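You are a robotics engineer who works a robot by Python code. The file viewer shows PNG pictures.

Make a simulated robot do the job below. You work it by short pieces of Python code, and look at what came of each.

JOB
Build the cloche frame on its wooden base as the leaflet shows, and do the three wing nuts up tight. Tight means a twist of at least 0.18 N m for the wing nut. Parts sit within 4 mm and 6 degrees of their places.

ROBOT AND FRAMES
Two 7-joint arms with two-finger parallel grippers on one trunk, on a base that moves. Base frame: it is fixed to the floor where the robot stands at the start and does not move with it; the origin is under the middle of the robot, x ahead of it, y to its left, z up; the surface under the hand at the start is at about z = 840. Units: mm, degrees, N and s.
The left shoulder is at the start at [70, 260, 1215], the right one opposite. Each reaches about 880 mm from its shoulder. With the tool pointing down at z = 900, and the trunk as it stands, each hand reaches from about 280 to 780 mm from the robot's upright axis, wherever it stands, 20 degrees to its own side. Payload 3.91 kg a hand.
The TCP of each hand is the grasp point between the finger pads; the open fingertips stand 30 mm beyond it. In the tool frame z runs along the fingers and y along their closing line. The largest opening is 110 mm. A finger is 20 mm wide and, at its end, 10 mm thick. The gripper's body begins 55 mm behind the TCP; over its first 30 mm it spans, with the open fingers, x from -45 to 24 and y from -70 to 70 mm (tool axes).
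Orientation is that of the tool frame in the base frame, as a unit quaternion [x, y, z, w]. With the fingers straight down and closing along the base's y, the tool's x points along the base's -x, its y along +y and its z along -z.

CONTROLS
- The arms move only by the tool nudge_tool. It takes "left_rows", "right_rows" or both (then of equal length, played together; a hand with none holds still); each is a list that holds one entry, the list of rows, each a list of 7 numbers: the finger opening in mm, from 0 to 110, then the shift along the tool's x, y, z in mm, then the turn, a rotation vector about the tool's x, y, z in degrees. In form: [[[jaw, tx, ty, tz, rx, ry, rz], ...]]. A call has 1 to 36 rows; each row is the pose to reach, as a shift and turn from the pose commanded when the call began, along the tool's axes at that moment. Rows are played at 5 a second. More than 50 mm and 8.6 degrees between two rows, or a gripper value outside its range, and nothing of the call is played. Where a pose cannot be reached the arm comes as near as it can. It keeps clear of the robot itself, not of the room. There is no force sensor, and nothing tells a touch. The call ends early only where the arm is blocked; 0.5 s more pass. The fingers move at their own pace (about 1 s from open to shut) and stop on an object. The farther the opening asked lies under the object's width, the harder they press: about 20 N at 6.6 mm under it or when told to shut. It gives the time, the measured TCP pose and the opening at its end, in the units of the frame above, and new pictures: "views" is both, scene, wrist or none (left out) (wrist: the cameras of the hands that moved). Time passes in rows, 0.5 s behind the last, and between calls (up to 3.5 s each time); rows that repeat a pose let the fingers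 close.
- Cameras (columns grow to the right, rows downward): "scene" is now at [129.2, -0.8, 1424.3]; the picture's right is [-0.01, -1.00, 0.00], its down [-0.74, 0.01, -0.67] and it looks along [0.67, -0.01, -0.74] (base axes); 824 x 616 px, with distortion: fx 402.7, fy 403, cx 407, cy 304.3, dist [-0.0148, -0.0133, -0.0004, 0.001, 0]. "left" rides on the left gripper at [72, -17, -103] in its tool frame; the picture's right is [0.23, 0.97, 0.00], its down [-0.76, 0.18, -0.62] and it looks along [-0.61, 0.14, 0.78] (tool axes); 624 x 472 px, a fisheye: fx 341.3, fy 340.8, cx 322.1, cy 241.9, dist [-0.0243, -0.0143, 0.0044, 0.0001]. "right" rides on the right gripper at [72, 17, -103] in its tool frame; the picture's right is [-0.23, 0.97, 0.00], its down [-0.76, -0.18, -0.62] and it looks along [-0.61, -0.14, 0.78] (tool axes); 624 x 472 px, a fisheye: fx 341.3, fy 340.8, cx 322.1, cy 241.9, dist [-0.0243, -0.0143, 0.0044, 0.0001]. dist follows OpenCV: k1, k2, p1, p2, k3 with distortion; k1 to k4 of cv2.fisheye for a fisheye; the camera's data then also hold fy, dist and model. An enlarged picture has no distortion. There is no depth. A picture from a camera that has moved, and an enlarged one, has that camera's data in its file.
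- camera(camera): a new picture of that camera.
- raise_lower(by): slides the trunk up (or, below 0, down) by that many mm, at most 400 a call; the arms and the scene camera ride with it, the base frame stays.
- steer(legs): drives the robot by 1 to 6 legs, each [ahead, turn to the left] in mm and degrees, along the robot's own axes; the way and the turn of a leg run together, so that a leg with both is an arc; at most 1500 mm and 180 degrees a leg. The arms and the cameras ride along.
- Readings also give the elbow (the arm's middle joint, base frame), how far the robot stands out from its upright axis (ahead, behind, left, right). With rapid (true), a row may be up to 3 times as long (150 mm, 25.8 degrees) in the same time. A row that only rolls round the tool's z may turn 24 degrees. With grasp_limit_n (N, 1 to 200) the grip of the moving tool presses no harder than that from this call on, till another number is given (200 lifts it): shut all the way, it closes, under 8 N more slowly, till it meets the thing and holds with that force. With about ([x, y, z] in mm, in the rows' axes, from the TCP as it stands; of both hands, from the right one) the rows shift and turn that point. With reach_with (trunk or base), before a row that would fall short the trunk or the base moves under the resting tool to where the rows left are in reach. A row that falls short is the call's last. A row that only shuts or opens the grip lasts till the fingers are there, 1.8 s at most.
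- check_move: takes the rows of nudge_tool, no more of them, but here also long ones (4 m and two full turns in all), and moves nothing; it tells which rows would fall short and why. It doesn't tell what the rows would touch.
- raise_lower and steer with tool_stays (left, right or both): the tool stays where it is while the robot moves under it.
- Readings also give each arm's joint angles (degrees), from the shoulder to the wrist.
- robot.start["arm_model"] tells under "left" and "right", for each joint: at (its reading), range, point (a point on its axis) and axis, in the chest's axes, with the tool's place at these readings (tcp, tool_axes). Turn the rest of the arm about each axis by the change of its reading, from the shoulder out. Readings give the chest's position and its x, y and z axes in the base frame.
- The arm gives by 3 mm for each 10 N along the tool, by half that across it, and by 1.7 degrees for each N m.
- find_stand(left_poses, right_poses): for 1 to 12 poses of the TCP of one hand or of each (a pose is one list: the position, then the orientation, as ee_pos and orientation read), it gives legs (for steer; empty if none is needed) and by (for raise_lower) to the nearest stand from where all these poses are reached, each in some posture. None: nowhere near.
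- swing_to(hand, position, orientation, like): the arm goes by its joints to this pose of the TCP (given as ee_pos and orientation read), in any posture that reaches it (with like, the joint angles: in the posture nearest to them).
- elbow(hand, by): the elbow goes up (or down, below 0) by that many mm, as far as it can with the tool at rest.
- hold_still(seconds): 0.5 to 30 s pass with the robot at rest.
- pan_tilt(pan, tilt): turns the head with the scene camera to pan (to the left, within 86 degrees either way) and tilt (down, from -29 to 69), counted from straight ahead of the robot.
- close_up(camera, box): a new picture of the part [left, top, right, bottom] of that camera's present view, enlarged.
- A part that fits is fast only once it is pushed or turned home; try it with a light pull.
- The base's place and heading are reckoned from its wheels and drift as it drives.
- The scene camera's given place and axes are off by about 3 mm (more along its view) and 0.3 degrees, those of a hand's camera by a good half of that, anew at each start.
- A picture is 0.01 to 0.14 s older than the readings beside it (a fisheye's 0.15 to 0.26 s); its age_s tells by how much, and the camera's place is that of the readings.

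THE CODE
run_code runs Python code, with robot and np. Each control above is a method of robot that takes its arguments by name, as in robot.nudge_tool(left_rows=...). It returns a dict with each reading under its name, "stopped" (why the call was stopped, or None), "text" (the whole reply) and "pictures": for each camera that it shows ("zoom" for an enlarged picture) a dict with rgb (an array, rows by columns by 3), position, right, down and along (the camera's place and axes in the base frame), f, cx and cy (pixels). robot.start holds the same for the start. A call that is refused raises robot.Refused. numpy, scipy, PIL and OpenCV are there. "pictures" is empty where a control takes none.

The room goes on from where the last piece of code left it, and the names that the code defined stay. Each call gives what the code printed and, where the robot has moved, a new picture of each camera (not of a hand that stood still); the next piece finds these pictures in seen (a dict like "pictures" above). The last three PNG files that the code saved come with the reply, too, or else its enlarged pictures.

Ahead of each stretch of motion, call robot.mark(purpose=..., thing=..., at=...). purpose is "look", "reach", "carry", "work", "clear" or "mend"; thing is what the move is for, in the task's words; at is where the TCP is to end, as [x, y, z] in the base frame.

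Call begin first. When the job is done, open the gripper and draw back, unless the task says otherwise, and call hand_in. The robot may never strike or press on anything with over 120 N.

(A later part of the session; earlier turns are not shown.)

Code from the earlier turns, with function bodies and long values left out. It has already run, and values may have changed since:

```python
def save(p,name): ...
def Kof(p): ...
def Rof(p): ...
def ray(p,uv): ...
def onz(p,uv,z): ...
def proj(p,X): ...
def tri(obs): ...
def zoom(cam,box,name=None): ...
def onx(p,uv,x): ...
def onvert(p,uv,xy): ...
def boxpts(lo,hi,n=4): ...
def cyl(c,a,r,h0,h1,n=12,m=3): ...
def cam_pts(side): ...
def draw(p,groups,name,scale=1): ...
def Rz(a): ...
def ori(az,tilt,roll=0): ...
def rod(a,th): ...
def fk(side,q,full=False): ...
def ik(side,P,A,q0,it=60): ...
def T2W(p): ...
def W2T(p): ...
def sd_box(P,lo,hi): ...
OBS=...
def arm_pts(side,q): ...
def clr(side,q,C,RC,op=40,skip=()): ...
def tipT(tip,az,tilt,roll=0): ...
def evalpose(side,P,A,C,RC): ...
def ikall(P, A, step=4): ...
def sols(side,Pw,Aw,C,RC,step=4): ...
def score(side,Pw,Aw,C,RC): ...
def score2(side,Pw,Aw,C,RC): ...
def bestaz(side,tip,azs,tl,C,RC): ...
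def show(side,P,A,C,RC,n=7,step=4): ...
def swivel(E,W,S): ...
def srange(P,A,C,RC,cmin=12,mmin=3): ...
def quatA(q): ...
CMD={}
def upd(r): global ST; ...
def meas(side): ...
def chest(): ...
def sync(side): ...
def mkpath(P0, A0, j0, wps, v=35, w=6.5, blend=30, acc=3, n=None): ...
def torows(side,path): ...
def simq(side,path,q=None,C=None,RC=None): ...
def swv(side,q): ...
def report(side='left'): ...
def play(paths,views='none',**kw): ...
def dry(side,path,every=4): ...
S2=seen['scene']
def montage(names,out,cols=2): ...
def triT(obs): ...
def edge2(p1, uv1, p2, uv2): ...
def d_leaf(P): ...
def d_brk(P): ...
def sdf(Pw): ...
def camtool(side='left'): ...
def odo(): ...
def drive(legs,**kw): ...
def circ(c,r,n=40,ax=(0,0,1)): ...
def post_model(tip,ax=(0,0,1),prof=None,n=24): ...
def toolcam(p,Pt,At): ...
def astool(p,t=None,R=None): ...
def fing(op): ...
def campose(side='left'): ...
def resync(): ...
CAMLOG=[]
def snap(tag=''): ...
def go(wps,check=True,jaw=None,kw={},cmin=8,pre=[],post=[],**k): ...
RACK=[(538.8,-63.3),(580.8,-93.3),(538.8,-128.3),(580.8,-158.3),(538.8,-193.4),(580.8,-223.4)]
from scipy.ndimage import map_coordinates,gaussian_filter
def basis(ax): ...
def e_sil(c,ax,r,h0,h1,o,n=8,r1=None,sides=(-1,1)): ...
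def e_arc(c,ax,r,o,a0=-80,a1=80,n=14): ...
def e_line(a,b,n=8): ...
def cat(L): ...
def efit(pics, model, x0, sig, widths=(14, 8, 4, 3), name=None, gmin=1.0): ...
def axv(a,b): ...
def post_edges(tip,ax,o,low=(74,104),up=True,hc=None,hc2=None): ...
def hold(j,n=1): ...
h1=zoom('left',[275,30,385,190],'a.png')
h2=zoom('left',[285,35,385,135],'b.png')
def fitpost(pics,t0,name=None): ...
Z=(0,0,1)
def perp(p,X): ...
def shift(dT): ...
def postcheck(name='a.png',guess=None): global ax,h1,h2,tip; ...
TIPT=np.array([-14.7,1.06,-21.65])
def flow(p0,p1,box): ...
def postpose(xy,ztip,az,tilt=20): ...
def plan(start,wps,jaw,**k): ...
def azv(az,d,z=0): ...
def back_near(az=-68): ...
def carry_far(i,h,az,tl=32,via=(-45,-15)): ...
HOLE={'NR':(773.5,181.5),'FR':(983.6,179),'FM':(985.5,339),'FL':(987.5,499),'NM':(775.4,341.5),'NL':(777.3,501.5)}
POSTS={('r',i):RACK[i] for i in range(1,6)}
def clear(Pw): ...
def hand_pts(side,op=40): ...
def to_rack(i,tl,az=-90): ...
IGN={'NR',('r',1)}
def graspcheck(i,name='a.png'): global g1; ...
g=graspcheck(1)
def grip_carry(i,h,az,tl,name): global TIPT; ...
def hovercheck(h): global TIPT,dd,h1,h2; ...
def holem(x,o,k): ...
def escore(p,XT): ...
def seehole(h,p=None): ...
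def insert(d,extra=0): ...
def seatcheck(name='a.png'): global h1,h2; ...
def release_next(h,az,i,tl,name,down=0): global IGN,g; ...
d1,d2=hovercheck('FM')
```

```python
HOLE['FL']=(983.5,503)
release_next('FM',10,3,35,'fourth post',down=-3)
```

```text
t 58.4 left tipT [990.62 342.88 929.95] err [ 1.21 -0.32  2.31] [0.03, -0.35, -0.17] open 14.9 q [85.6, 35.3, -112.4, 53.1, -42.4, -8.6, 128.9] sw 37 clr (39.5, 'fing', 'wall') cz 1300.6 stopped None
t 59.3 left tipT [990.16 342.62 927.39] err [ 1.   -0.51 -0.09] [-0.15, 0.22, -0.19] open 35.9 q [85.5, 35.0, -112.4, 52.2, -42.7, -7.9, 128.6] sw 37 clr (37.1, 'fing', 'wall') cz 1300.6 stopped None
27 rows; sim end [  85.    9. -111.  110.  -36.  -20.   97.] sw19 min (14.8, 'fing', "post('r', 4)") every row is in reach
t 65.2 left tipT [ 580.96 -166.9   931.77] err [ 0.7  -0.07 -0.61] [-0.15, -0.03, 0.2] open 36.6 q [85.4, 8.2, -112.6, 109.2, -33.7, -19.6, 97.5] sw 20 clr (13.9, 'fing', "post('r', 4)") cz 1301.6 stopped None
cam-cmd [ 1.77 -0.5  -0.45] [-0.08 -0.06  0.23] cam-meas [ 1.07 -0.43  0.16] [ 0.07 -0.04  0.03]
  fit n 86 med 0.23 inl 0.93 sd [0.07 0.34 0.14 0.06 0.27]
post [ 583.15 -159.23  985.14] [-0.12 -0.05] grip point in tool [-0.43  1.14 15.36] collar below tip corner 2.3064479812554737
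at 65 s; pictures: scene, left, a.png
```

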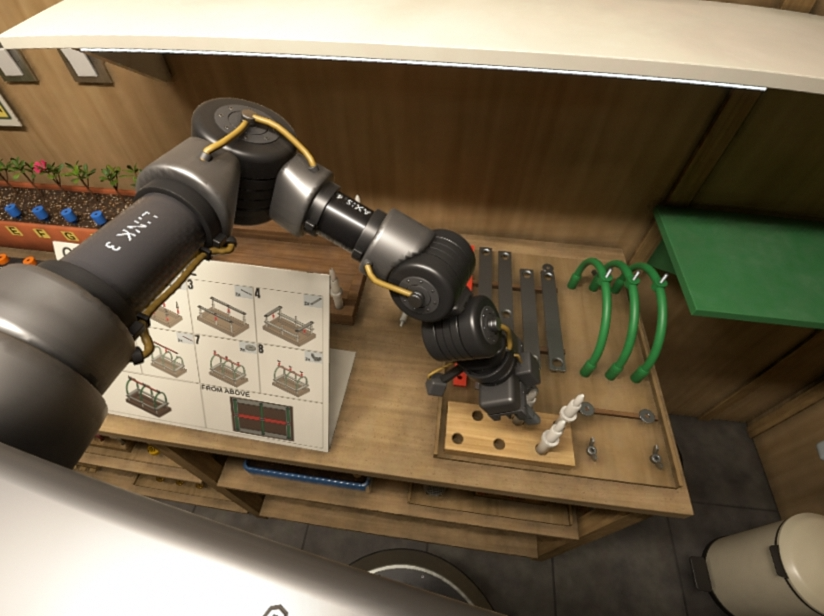

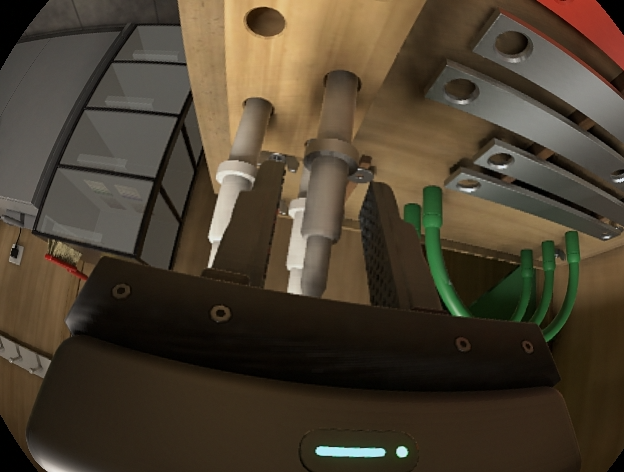

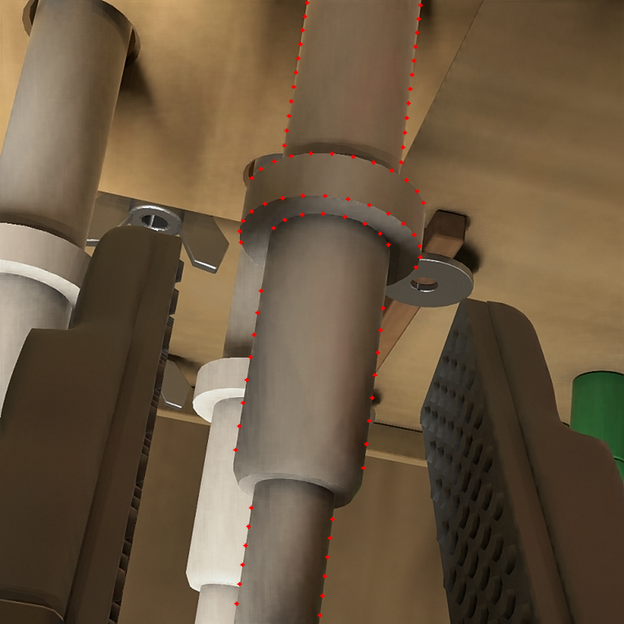

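```python
grip_carry(3,'FL',25,35,'fourth post');d1,d2=hovercheck('FL')
```

```text
t 66.0 left tipT [ 581.16 -167.01  931.67] err [ 0.89 -0.18 -0.71] [-0.15, -0.03, 0.2] open 15.1 q [85.4, 8.1, -112.5, 109.1, -33.7, -19.6, 97.5] sw 20 clr (21.2, 'fing', "post('r', 4)") cz 1301.6 stopped None
30 rows; sim end [  87.   41. -114.   39.  -43.   -2.  128.] sw46 min (24.2, 'fing', "post('r', 4)") every row is in reach
t 72.4 left tipT [991.94 506.83 966.51] err [ 1.74  0.58 -1.81] [0.2, 0.16, 0.04] open 15.1 q [87.3, 40.9, -113.0, 38.4, -43.7, -2.7, 127.1] sw 45 clr (33.5, 'fing', 'wall') cz 1298.4 stopped None
cam-cmd [1.15 1.29 0.28] [ 0.01  0.11 -0.02] cam-meas [-0.59  0.71  2.1 ] [-0.18 -0.05 -0.06]
  fit n 95 med 0.21 inl 0.98 sd [0.34 0.25 0.22 0.09 0.07]
foot [982.92 504.89 888.08] [ 0.05 -0.09] tip in tool [-23.45   1.06 -18.86]
numpy/_core/fromnumeric.py:3860: RuntimeWarning: Mean of empty slice.
  return _methods._mean(a, axis=axis, dtype=dtype,
numpy/_core/_methods.py:144: RuntimeWarning: invalid value encountered in scalar divide
  ret = ret.dtype.type(ret / rcount)
code29:42: RuntimeWarning: Mean of empty slice.
  print('  fit n',len(r),'med %.2f'%np.median(np.abs(r)),'inl %.2f'%(np.abs(r)<0.8).mean(),'sd',sd)
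  fit n 17 med 0.70 inl 0.82 sd [0.04 0.06 0.01]
  fit n 19 med 0.45 inl 0.84 sd [0.51 0.37 0.84]
hole [986.87 503.19 877.  ] by size [990.13 505.37 871.8 ] foot-hole [-3.95  1.7  11.08] by size [-7.21 -0.49 16.28]
at 72 s; pictures: scene, left, f0.png, f1.png, a.png
```

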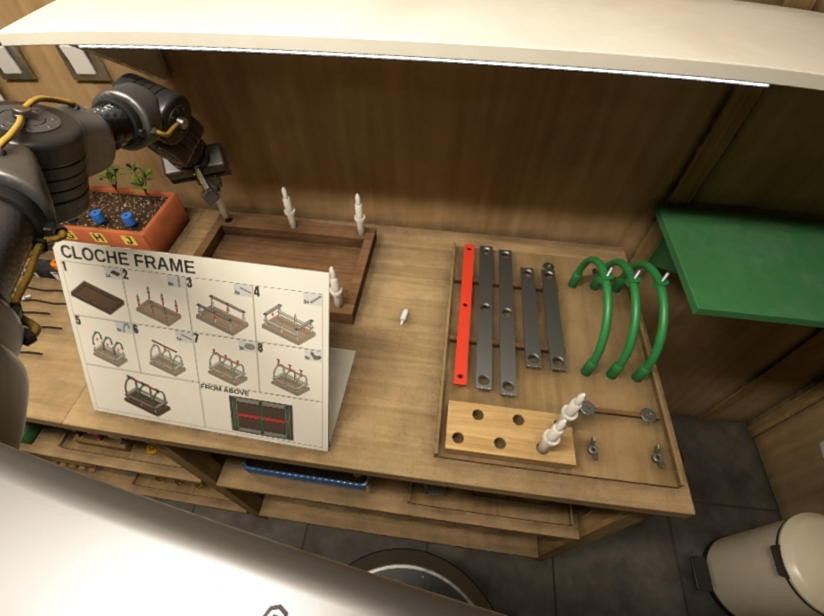

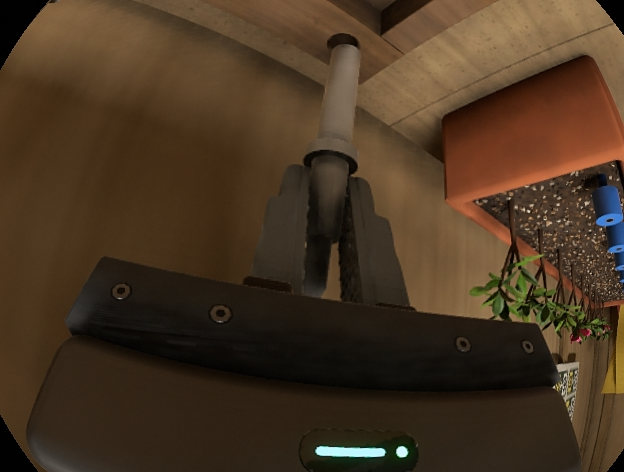

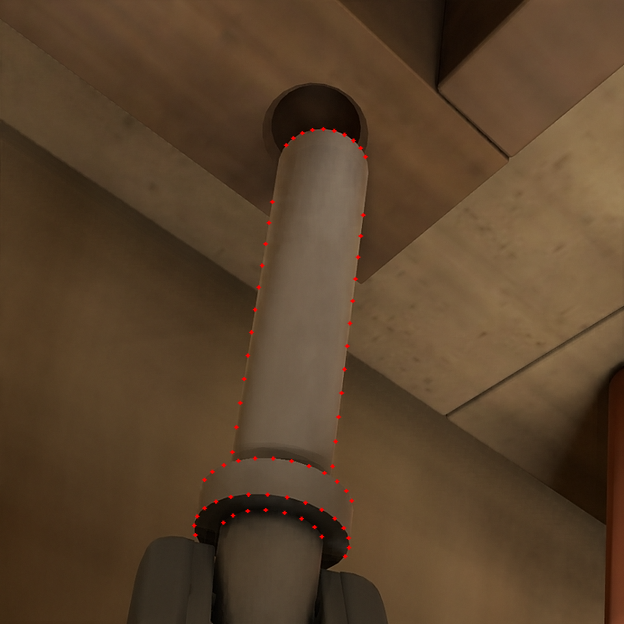

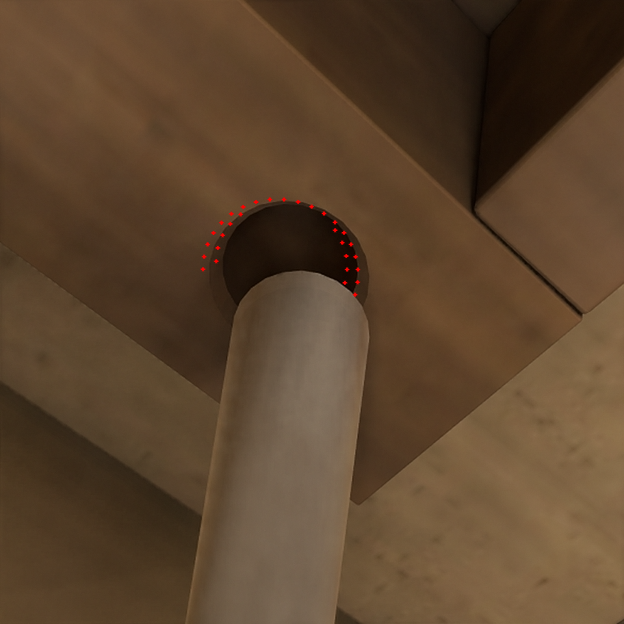

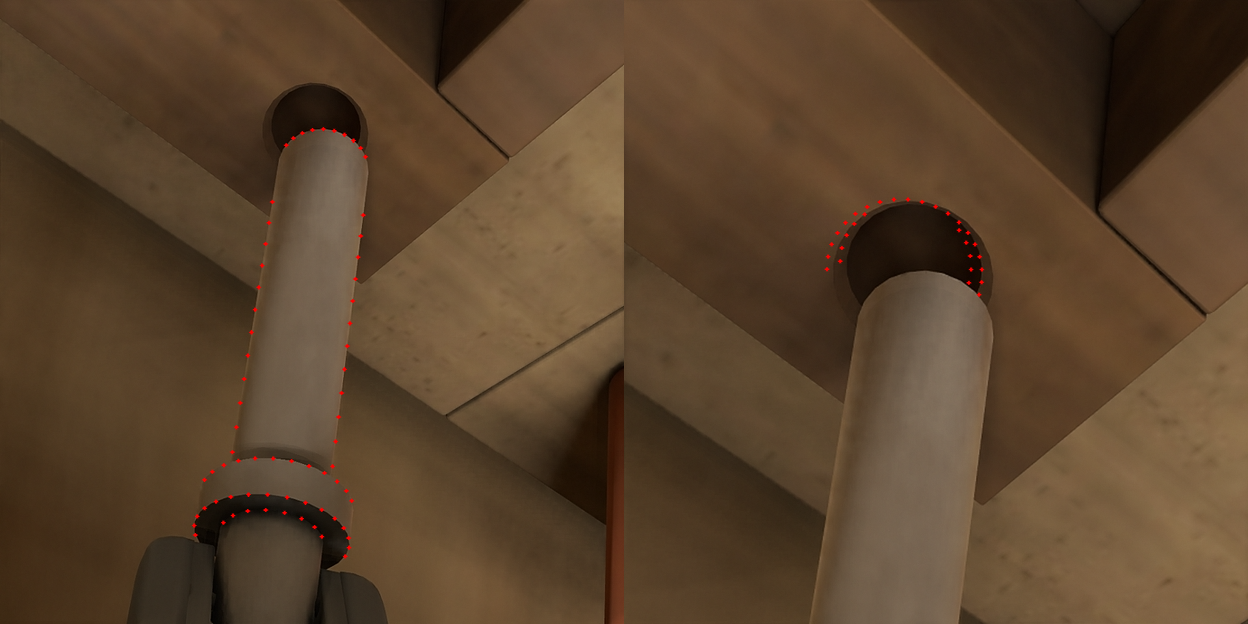

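```python
def gridfit(p,m,x0,rng=8,step=0.5):
    im=gaussian_filter(np.sqrt(p['rgb'].astype(float))*16,(1.3,1.3,0));o=np.array(p['position']);X,T=m(x0,o,0);uv=proj(p,X);t=proj(p,X+T*.1)-uv;t/=np.linalg.norm(t,axis=1)[:,None];n=np.c_[-t[:,1],t[:,0]]
    g=np.arange(-rng,rng+.01,step);D=np.array([[a,b,0] for a in g for b in g]);U=proj(p,(X[None]+D[:,None]).reshape(-1,3));N=np.tile(n,(len(D),1))*1.5
    f=lambda Q:np.stack([map_coordinates(im[...,c],[Q[:,1],Q[:,0]],order=1,mode='nearest') for c in range(3)],-1)
    s=np.sqrt(np.linalg.norm(f(U+N)-f(U-N),axis=1)).reshape(len(D),-1).mean(1);x=np.array(x0,float).copy();x[:3]+=D[s.argmax()];return x
def holefit(h):
    x=gridfit(h2,holem,T2W([*HOLE[h],876.3]),8,0.33);x=efit([h2],holem,x,[5,5,.01],widths=(3,2));xs=efit([h2],holem,x,[8,8,8],widths=(3,2),name='f1.png');return x,xs
def hovercheck(h):
    global h1,h2,TIPT
    P,A,p=CAMLOG[-1][1],CAMLOG[-1][2],CAMLOG[-1][-1];t0=P+A@TIPT;u=proj(p,t0-[0,0,140]);c=proj(p,t0-[0,0,60])
    h1=zoom('left',[u[0]-60,max(0,u[1]-30),u[0]+50,c[1]+30]);h2=zoom('left',[u[0]-50,max(0,u[1]-40),u[0]+50,max(0,u[1]-40)+100])
    tip,ax=fitpost([h1,h2],t0);foot=tip-134*ax;TIPT=A.T@(tip-P);print('foot',W2T(foot),ax[:2]*57.3,'tip in tool',TIPT)
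    x,xs=holefit(h);o=np.array(h2['position']);draw(h2,[holem(xs,o,0)[0],e_arc(foot,ax,8,o)[0]],'f1.png')
    print('hole',W2T(x),'by size',W2T(xs),'foot-hole',W2T(foot-x),'by size',W2T(foot-xs));return W2T(foot-x),W2T(foot-xs)
d1,d2=hovercheck('FL')
```

```text
fit n 95 med 0.22 inl 0.98 sd [0.34 0.25 0.22 0.09 0.07]
foot [982.96 504.91 888.01] [ 0.08 -0.06] tip in tool [-23.51   1.1  -18.73]
  fit n 30 med 0.21 inl 1.00 sd [0.03 0.02 0.01]
  fit n 30 med 0.04 inl 1.00 sd [0.3  0.21 0.49]
hole [986.69 504.52 876.3 ] by size [986.32 504.28 876.9 ] foot-hole [-3.73  0.39 11.71] by size [-3.35  0.63 11.11]
at 72 s; pictures: f1.png
```

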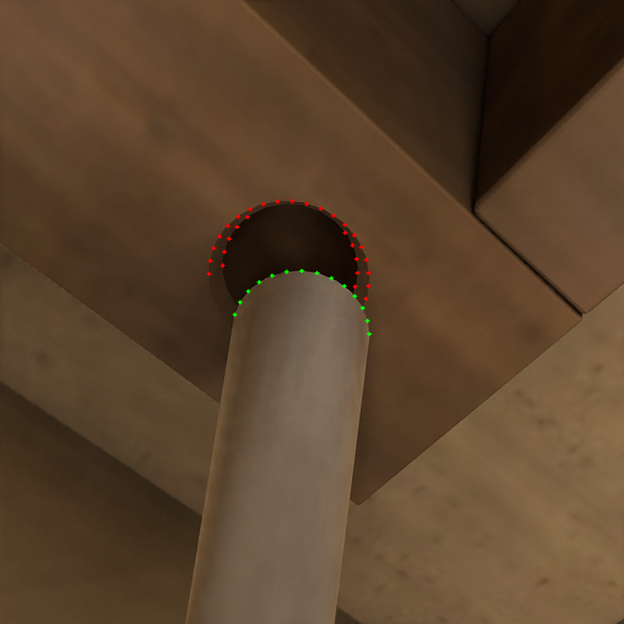

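```python
insert(0.3*d1+0.7*d2,0.8);hh=seatcheck()
```

```text
9 rows; sim end [  82.   37. -113.   31.  -39.    0.  127.] sw53 min (32.6, 'fing', 'wall') every row is in reach
t 74.5 left tipT [994.52 505.61 927.78] err [ 0.92 -0.09  0.28] [0.14, 0.26, 0.16] open 15.1 q [81.4, 36.9, -112.4, 29.6, -39.9, 0.5, 125.6] sw 54 clr (30.5, 'fing', 'wall') cz 1297.9 stopped None
cam-cmd [ 1.02 -0.77  1.16] [ 0.09  0.17 -0.02] cam-meas [ 0.11 -0.68  0.88] [-0.05 -0.09 -0.18]
  fit n 60 med 0.24 inl 0.92 sd [0.42 0.31 0.2  0.26 0.2 ]
  fit n 24 med 0.24 inl 1.00 sd [0.27 0.21 0.15]
tip [986.46 502.14 982.24] tilt [ 0.33 -0.05] in tool [-23.57   1.15 -18.86] tip above base [106.62  -0.04  -0.14]
at 74 s; pictures: scene, left, a.png
```

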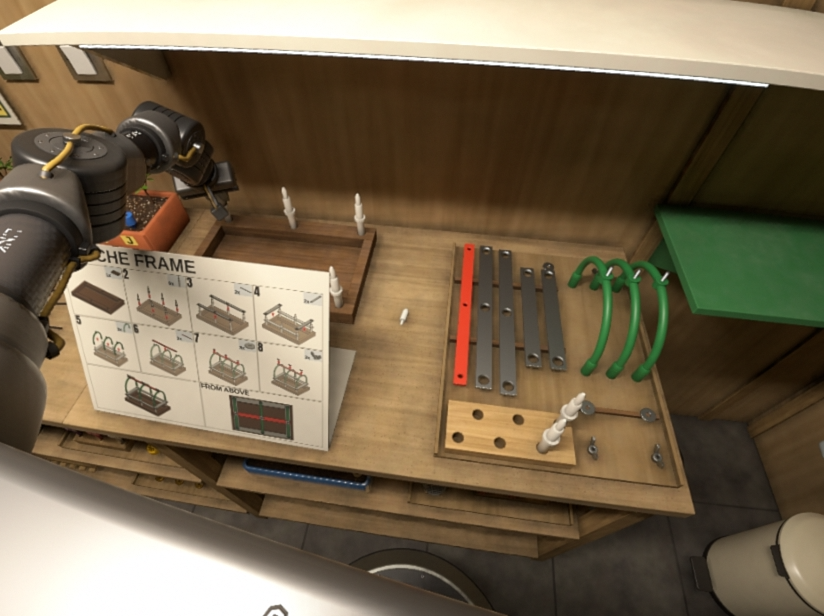

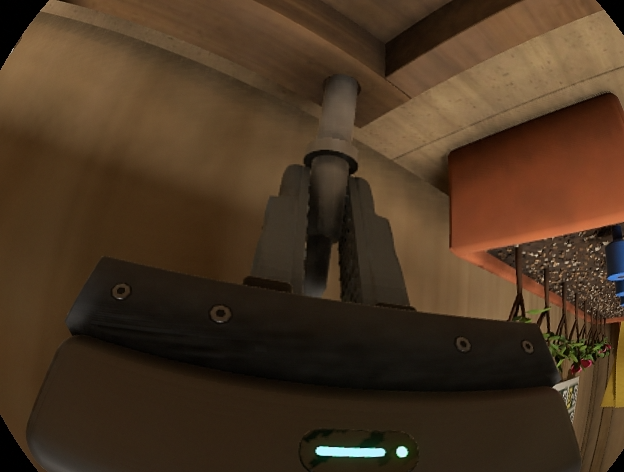

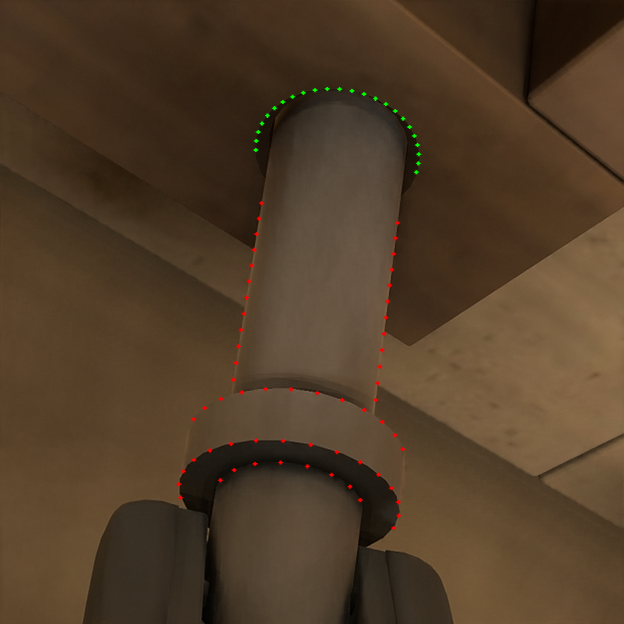

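```python
HOLE.update(FL=(985.5,503),NM=(774.5,342.5),NL=(776,502.5));POSTS['FL']=HOLE['FL']
def near_w(i,h,az,tl):
    return [(*postpose((665,min(-42,RACK[i][1]+45)),1034,-78,tl),0),(*postpose((790,-15),1022,-66,tl),0),(*postpose((822,110),1020,-62,tl),0),(*postpose((822,HOLE[h][1]-50),1020,az,tl),0),(*postpose(HOLE[h],1020,az,tl),0)]
C,RC=chest();IGN={('r',4),('r',5)}
for tl in(20,26):
  for h,az in(('NL',-60),('NL',-70),('NM',-68)):
    st_=postpose(RACK[4],1030,-90,tl);q,e=ik('left',RC.T@(st_[0]-C),RC.T@st_[1],[90,6,-112,115,-40,-20,105])
    pb=plan(st_,near_w(4,h,az,tl),0,v=33,w=6.2,blend=22);pb+=plan(pb[-1][1:],[(*postpose(HOLE[h],980,az,tl),0)],0);o=simq('left',pb,q)
    print(tl,h,az,len(pb),[(int(x[2][0]),x[2][1][:2]+x[2][2][:2]) for x in o[4::2]],o[-1][0].round(),max(x[1] for x in o))
```

```text
20 NL -60 32 [(79, 'elsh'), (72, 'w5sh'), (40, 'w5sh'), (21, 'w5la'), (13, 'w5la'), (13, 'w5la'), (14, 'w5la'), (15, 'w5la'), (17, 'w5la'), (20, 'w5la'), (29, 'w5sh'), (31, 'cale'), (32, 'cale'), (32, 'w6le')] [ 101.   64. -136.   69.  -42.   30.   52.] 0.043872054812256034
20 NL -70 32 [(79, 'elsh'), (71, 'w5sh'), (40, 'w5sh'), (21, 'w5la'), (13, 'w5la'), (13, 'w5la'), (14, 'w5la'), (14, 'w5la'), (16, 'w5la'), (18, 'w5la'), (21, 'w5sh'), (35, 'w5br'), (43, 'w5br'), (42, 'w6le')] [ 101.   61. -139.   65.  -41.   36.   42.] 0.04425307974385211
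20 NM -68 28 [(79, 'elsh'), (75, 'w5sh'), (44, 'w5sh'), (23, 'w5sh'), (14, 'w5la'), (13, 'w5la'), (14, 'w5la'), (14, 'w5la'), (16, 'w5la'), (37, 'w5sh'), (41, 'cale'), (38, 'w6le')] [ 101.   58. -130.   89.  -41.   16.   64.] 0.03403557213127432
26 NL -60 32 [(80, 'elsh'), (74, 'w5sh'), (48, 'w5sh'), (31, 'w5la'), (27, 'w5la'), (27, 'w5la'), (21, 'fipo'), (31, 'w5la'), (34, 'w5la'), (37, 'w5la'), (42, 'w5br'), (36, 'cale'), (31, 'w6le'), (20, 'w6le')] [  99.   67. -133.   68.  -38.   34.   50.] 0.048433982464066064
26 NL -70 32 [(80, 'elsh'), (74, 'w5sh'), (47, 'w5sh'), (31, 'w5la'), (27, 'w5la'), (27, 'w5la'), (22, 'fipo'), (29, 'w5la'), (29, 'w5la'), (31, 'w5la'), (33, 'w5br'), (47, 'bole'), (43, 'w6le'), (33, 'w6le')] [  99.   63. -136.   63.  -38.   42.   41.] 0.04884004328520952
26 NM -68 28 [(81, 'elsh'), (77, 'w5sh'), (51, 'w5sh'), (33, 'w5la'), (28, 'w5la'), (27, 'w5la'), (18, 'fipo'), (28, 'w5la'), (31, 'w5la'), (44, 'cale'), (39, 'w6le'), (28, 'w6le')] [  98.   61. -128.   89.  -37.   18.   62.] 0.03592564893565164
at 74 s; pictures: none, as the robot has not moved
```

```python
zp=zoom('scene',[60,150,220,280],'b.png');Sn=robot.camera(camera='scene')['pictures']['scene']
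print('planter bottom R back',W2T(onz(Sn,(188,222),842)),'R front',W2T(onz(Sn,(163,254),842)), 'S2 top R front',W2T(onz(S2,(108,448),930)))
def grip_carry(i,h,az,tl,name):
    global TIPT
    P,A=CAMLOG[-1][1:3];TIPT=g+A.T@[0,0,41];TIPT[1]=1.1
    play({'left':hold(0)});POSTS.pop(('r',i));P,A=CMD['left']
    w=[(P+[0,0,46],A,0,0.7)]+([(*postpose((575,RACK[i][1]+45),1034,-87,tl),0)] if RACK[i][0]<560 else [])
    w+=[(*postpose((665,-100),1034,-78,tl),0),(*postpose((790,-20),1022,-66,tl),0),(*postpose((830,110),1020,-62,tl),0),(*postpose((830,max(240,HOLE[h][1]-100)),1020,az,tl),0),(*postpose(HOLE[h],1020,az,tl),0)]
    robot.mark(purpose='carry',thing=name,at=w[-1][0].round().tolist())
    go(w,v=33,w=6.2,blend=22);snap('hov')
def to_rack(i,tl,az=-90):
    P,A=postpose(np.array(RACK[i])+[-1.2,0],984,az,tl);Ph=P+T2W(azv(az,-38,22))
    return [(*postpose((665,-100),1038,-80,tl),38),(Ph,A,38),(P,A,36,0.6)]
release_next('FL',25,4,26,'fifth post')
```

```text
planter bottom R back [999.13 633.95 842.  ] R front [885.01 639.87 842.  ] S2 top R front [862.49 617.52 930.  ]
t 75.0 left tipT [995.54 505.59 927.66] err [ 1.92 -0.04  0.18] [0.06, 0.27, -0.01] open 36.1 q [81.4, 37.0, -112.4, 30.0, -39.9, 0.2, 125.7] sw 53 clr (8.9, 'fing', 'postFL') cz 1297.2 stopped None
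33 rows; sim end [  87.   -5. -109.  106.  -49.  -19.  112.] sw21 min (12.4, 'fing', "post('r', 5)") every row is in reach
t 82.1 left tipT [ 541.29 -202.12  929.12] err [ 3.1  -1.9  -1.85] [0.09, 0.07, 0.11] open 37.1 q [87.9, -4.8, -110.2, 105.7, -47.0, -18.3, 111.7] sw 23 clr (10.0, 'fing', "post('r', 5)") cz 1299.3 stopped None
cam-cmd [ 1.35 -1.08 -0.3 ] [0.04 0.04 0.04] cam-meas [-1.74  0.81  1.55] [-0.05 -0.02 -0.07]
  fit n 88 med 0.22 inl 0.92 sd [0.07 0.37 0.19 0.06 0.29]
post [ 539.43 -195.    985.34] [ 0.03 -0.18] grip point in tool [-0.29 -0.12 14.95] collar below tip corner 2.2113390312647425
at 82 s; pictures: scene, left, b.png, a.png
```

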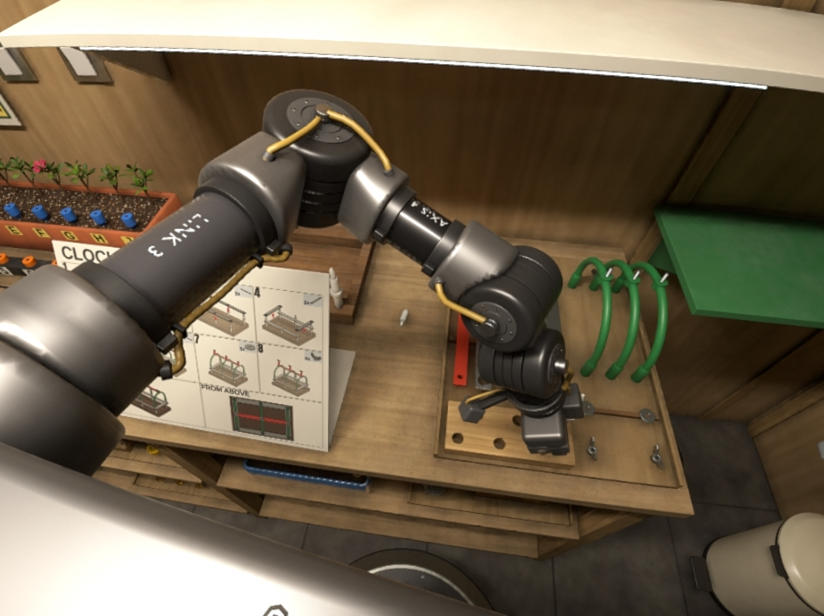

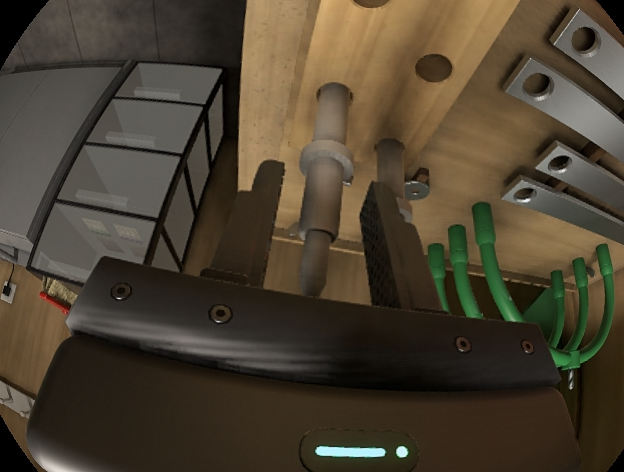

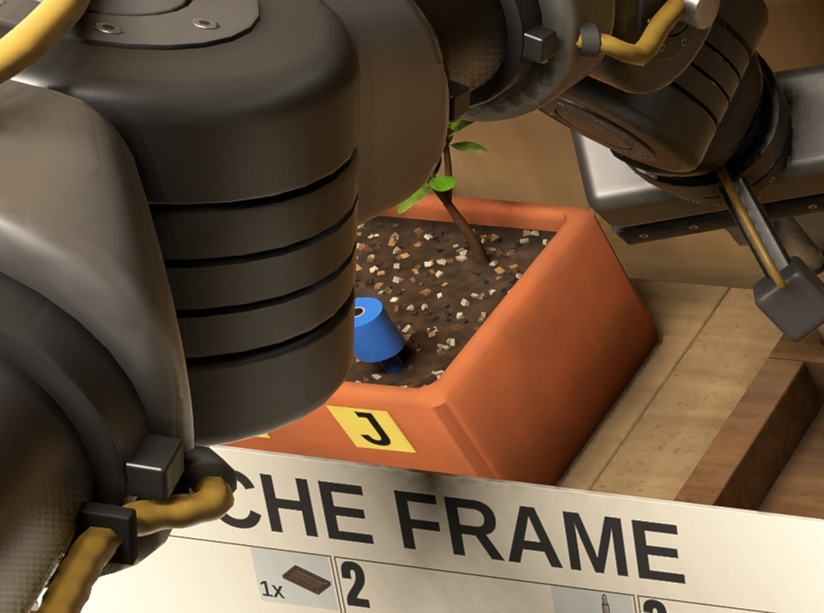

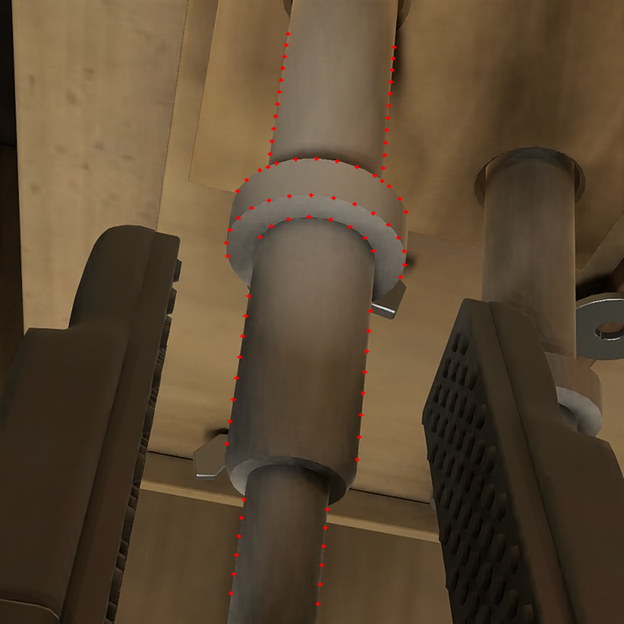

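```python
OBS['planter']=([840,610,840],[1030,1300,970]);OBS['plants']=([870,650,840],[1030,1300,1070])
grip_carry(4,'NL',-70,26,'fifth post');d1,d2=hovercheck('NL')
```

```text
t 82.9 left tipT [ 541.07 -202.61  928.62] err [ 2.87 -2.39 -2.35] [0.09, 0.07, 0.11] open 15.1 q [87.9, -4.8, -110.2, 105.6, -46.9, -18.2, 111.7] sw 23 clr (18.3, 'fing', "post('r', 5)") cz 1299.3 stopped None
30 rows; sim end [ 104.   65. -134.   64.  -48.   41.   37.] sw44 min (23.0, 'fing', "post('r', 5)") every row is in reach
t 89.4 left tipT [778.61 497.81 965.73] err [ 0.48  0.76 -1.25] [0.08, -0.12, 0.28] open 15.1 q [97.5, 65.5, -121.7, 61.7, -55.3, 37.1, 31.8] sw 40 clr (43.9, 'body', 'leaf') cz 1301.3 stopped None
cam-cmd [-0.24 -0.57 -0.94] [ 0.02 -0.21  0.25] cam-meas [-0.73 -1.32  0.31] [-0.06 -0.08 -0.03]
  fit n 96 med 0.20 inl 0.97 sd [0.19 0.28 0.24 0.05 0.07]
foot [776.93 503.26 887.23] [-0.24  0.07] tip in tool [-17.86   1.16 -22.67]
  fit n 23 med 0.72 inl 0.70 sd [0.04 0.04 0.01]
  fit n 23 med 0.68 inl 0.74 sd [0.28 0.46 0.88]
hole [775.33 501.48 876.3 ] by size [775.05 502.02 877.3 ] foot-hole [ 1.6   1.78 10.93] by size [1.88 1.23 9.93]
at 89 s; pictures: scene, left, f1.png
```

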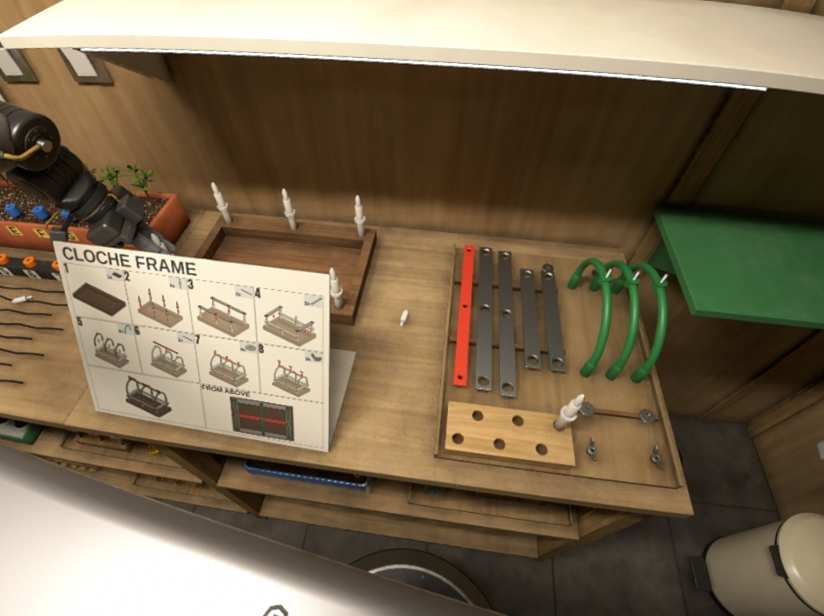

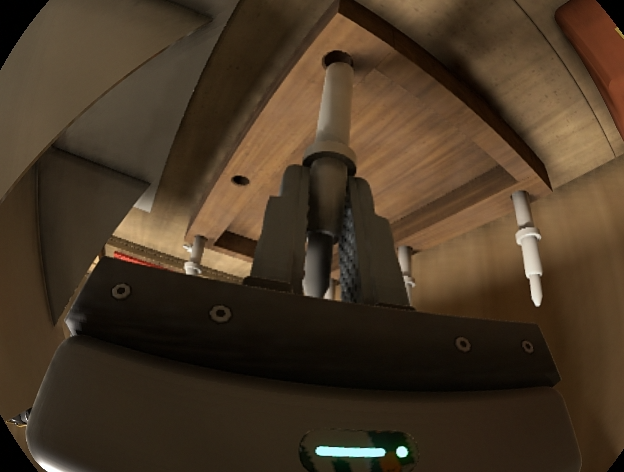

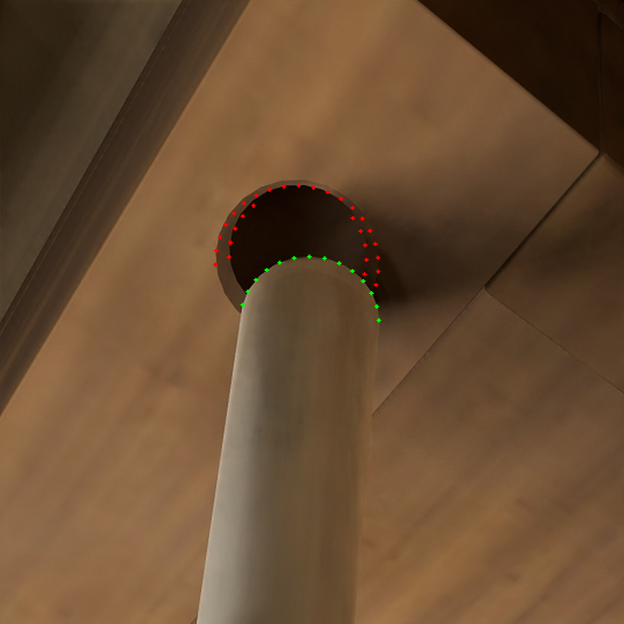

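```python
def holem(x,o,k): return cat([e_arc(x[:3],Z,9.68,o,-95,95,20),e_arc(x[:3]-[0,0,1.5],Z,8.2,o,-100,100,24)])
d1,d2=hovercheck('NL');seehole('NM')
```

```text
fit n 96 med 0.23 inl 0.93 sd [0.19 0.29 0.24 0.05 0.07]
foot [776.95 503.3  887.29] [-0.31  0.08] tip in tool [-17.78   1.06 -22.77]
  fit n 43 med 0.23 inl 1.00 sd [0.02 0.02 0.01]
  fit n 43 med 0.21 inl 1.00 sd [0.15 0.25 0.48]
hole [775.05 502.   876.3 ] by size [775.25 501.64 875.62] foot-hole [ 1.9   1.3  10.99] by size [ 1.7   1.66 11.66]
NM [774.34 341.83 876.  ] score 8.7
at 89 s; pictures: f1.png, b.png
```

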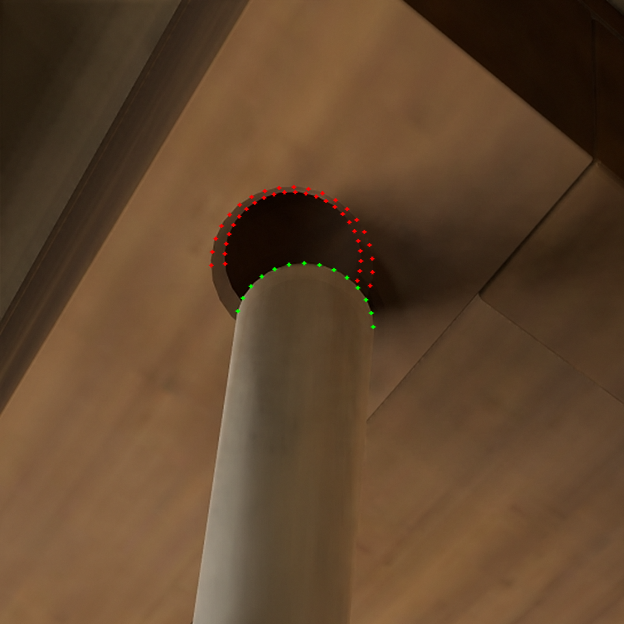

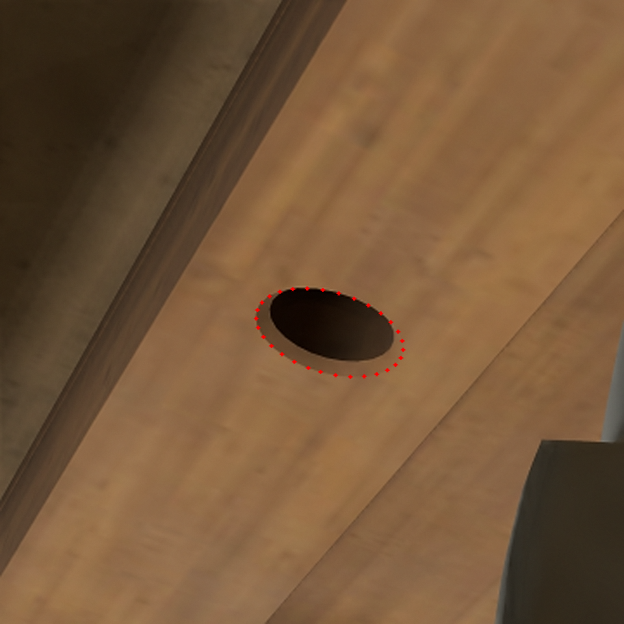

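```python
insert(0.4*d1+0.6*d2,0.8);hh=seatcheck()
```

```text
9 rows; sim end [  91.   64. -121.   60.  -49.   38.   33.] sw43 min (33.8, 'w6', 'leaf') every row is in reach
t 91.6 left tipT [775.98 496.13 926.19] err [-0.41  0.69  0.05] [-0.14, -0.25, 0.29] open 15.1 q [90.5, 64.6, -120.0, 59.9, -49.6, 37.5, 32.8] sw 42 clr (34.3, 'w6', 'leaf') cz 1301.4 stopped None
cam-cmd [2.12 0.14 1.62] [-0.26 -0.2   0.27] cam-meas [ 2.54 -0.55  1.57] [-0.12  0.05 -0.02]
  fit n 59 med 0.22 inl 0.90 sd [0.26 0.39 0.22 0.17 0.26]
  fit n 22 med 0.23 inl 1.00 sd [0.32 0.13 0.2 ]
tip [776.88 502.81 983.08] tilt [-0.28  0.26] in tool [-17.88   1.09 -22.85] tip above base [107.21  -0.11  -0.03]
at 92 s; pictures: scene, left, a.png
```

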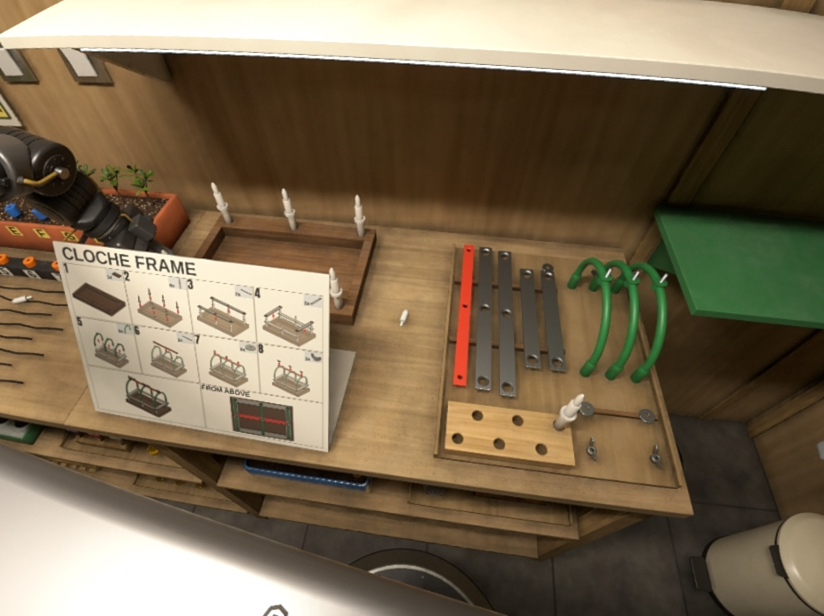

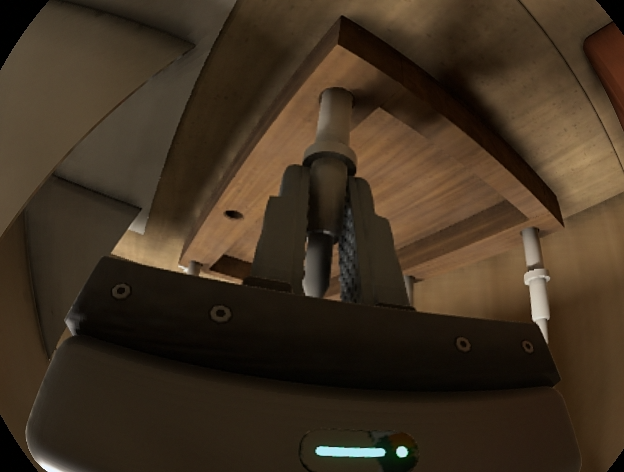

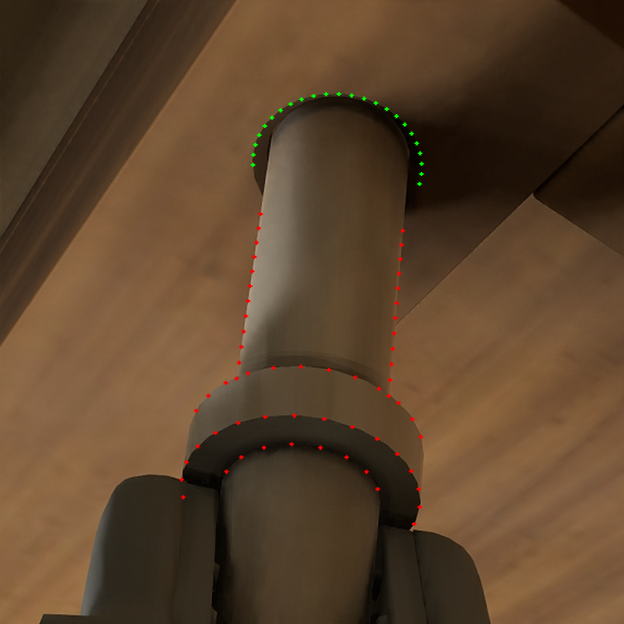

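```python
release_next('NL',-70,5,26,'sixth post')
```

```text
t 92.3 left tipT [777.24 496.95 925.98] err [ 0.93  1.53 -0.15] [-0.17, -0.09, 0.25] open 36.0 q [90.5, 64.6, -120.0, 59.7, -49.6, 37.6, 32.6] sw 42 clr (34.3, 'w6', 'leaf') cz 1301.4 stopped None
31 rows; sim end [  83.   -6. -103.   93.  -53.  -14.  101.] sw15 min (18.9, 'w5', 'lamp') every row is in reach
t 99.4 left tipT [ 582.19 -230.34  930.4 ] err [ 2.02  0.04 -0.65] [-0.26, 0.02, -0.04] open 36.1 q [83.3, -5.1, -102.7, 93.7, -52.4, -13.7, 101.3] sw 16 clr (83.6, 'up', 'leaf') cz 1298.7 stopped None
cam-cmd [ 2.15 -1.08 -0.16] [-0.18 -0.03 -0.02] cam-meas [ 0.13 -1.12  0.49] [ 0.09 -0.05  0.03]
  fit n 87 med 0.23 inl 0.98 sd [0.07 0.35 0.18 0.06 0.28]
post [ 582.26 -225.72  984.93] [-0.12 -0.07] grip point in tool [-0.64 -0.09 15.76] collar below tip corner 2.775096410037463
at 99 s; pictures: scene, left, a.png
```

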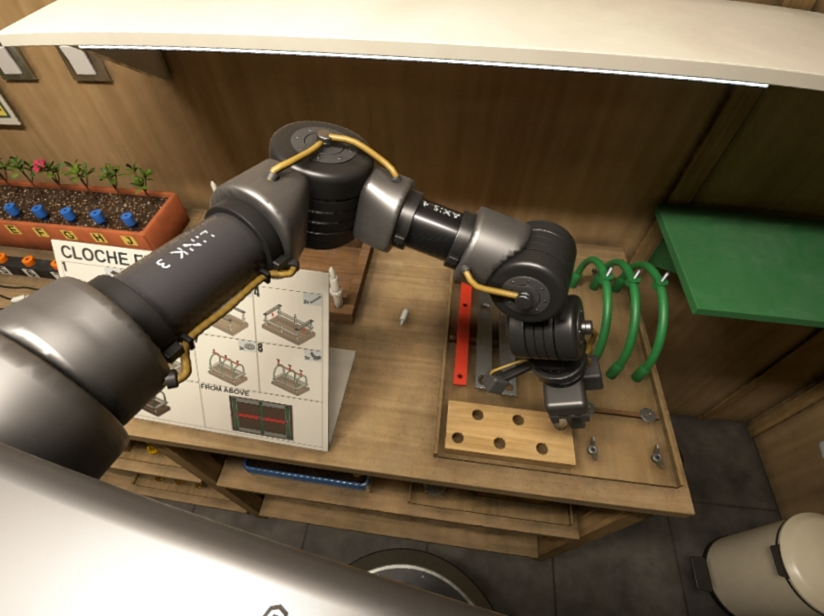

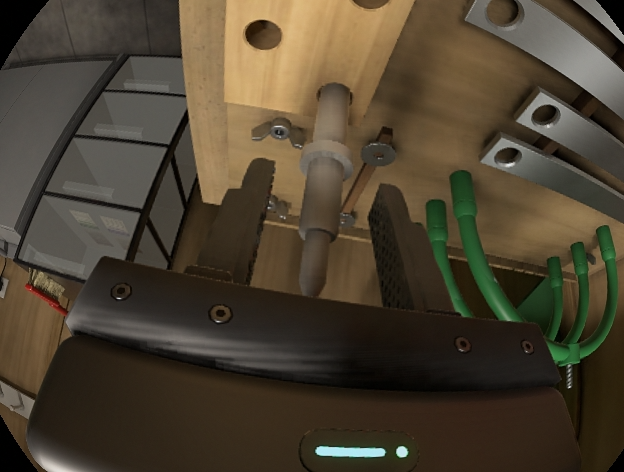

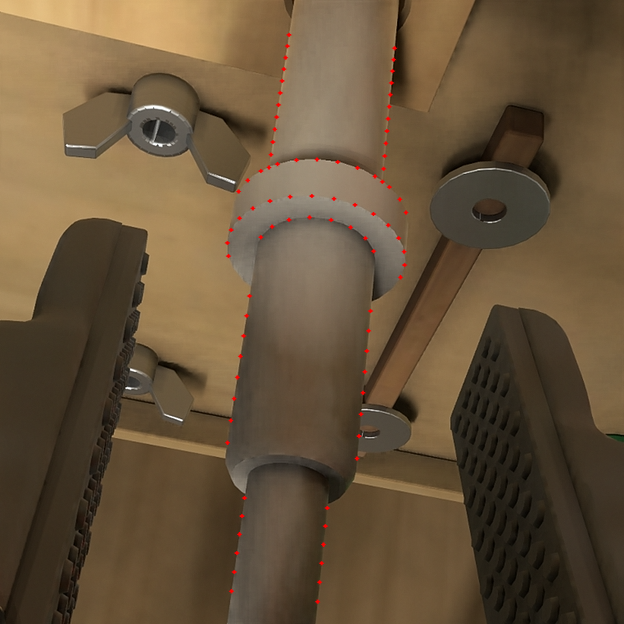

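```python
zn1=zoom('left',[240,100,320,170],'b.png');zw1=zoom('left',[345,115,415,185],'c.png');zh1=zoom('left',[415,160,624,400],'d.png');zr1=zoom('left',[460,0,624,180],'e.png')
zsn=zoom('scene',[570,390,680,480]);zsh=zoom('scene',[555,245,685,390])
montage(['b.png','c.png','d.png','e.png'],'m.png')
_mk0=mkpath
def mkpath(P0,A0,j0,wps,**k):
    # jaw in steps, never in small increments
    idx=_mk0(P0,A0,0,[(w[0],w[1],i+1,*w[3:]) for i,w in enumerate(wps)],**k)
    return [(wps[min(len(wps)-1,max(0,int(np.ceil(j-1e-6))-1))][2],P,A) for j,P,A in idx]
grip_carry(5,'NM',-70,26,'sixth post');d1,d2=hovercheck('NM')
```

```text
t 100.0 left tipT [ 581.6  -230.4   930.69] err [ 1.42 -0.03 -0.35] [-0.25, 0.04, 0.03] open 15.0 q [83.3, -5.1, -102.7, 93.9, -52.5, -13.9, 101.5] sw 16 clr (83.6, 'up', 'leaf') cz 1298.7 stopped None
25 rows; sim end [  93.   64. -109.   89.  -53.   17.   56.] sw25 min (26.0, 'w5', 'lamp') every row is in reach
t 105.4 left tipT [779.67 337.79 967.87] err [3.05 0.83 0.85] [-0.07, -0.19, 0.12] open 15.0 q [92.4, 64.2, -107.8, 89.1, -52.9, 16.7, 55.9] sw 24 clr (44.5, 'cam', 'leaf') cz 1300.5 stopped None
cam-cmd [ 1.75 -0.39  1.25] [-0.04 -0.18  0.1 ] cam-meas [-1.3  -1.22  0.39] [ 0.03  0.01 -0.02]
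  fit n 94 med 0.18 inl 0.93 sd [0.2  0.29 0.25 0.06 0.07]
foot [777.81 342.09 888.38] [-0.17 -0.01] tip in tool [-18.89   1.13 -21.01]
  fit n 44 med 0.23 inl 1.00 sd [0.02 0.02 0.01]
  fit n 44 med 0.22 inl 1.00 sd [0.15 0.27 0.52]
hole [773.34 343.61 876.3 ] by size [773.27 343.74 876.56] foot-hole [ 4.46 -1.52 12.08] by size [ 4.54 -1.66 11.82]
at 105 s; pictures: scene, left, e.png, m.png, f1.png
```

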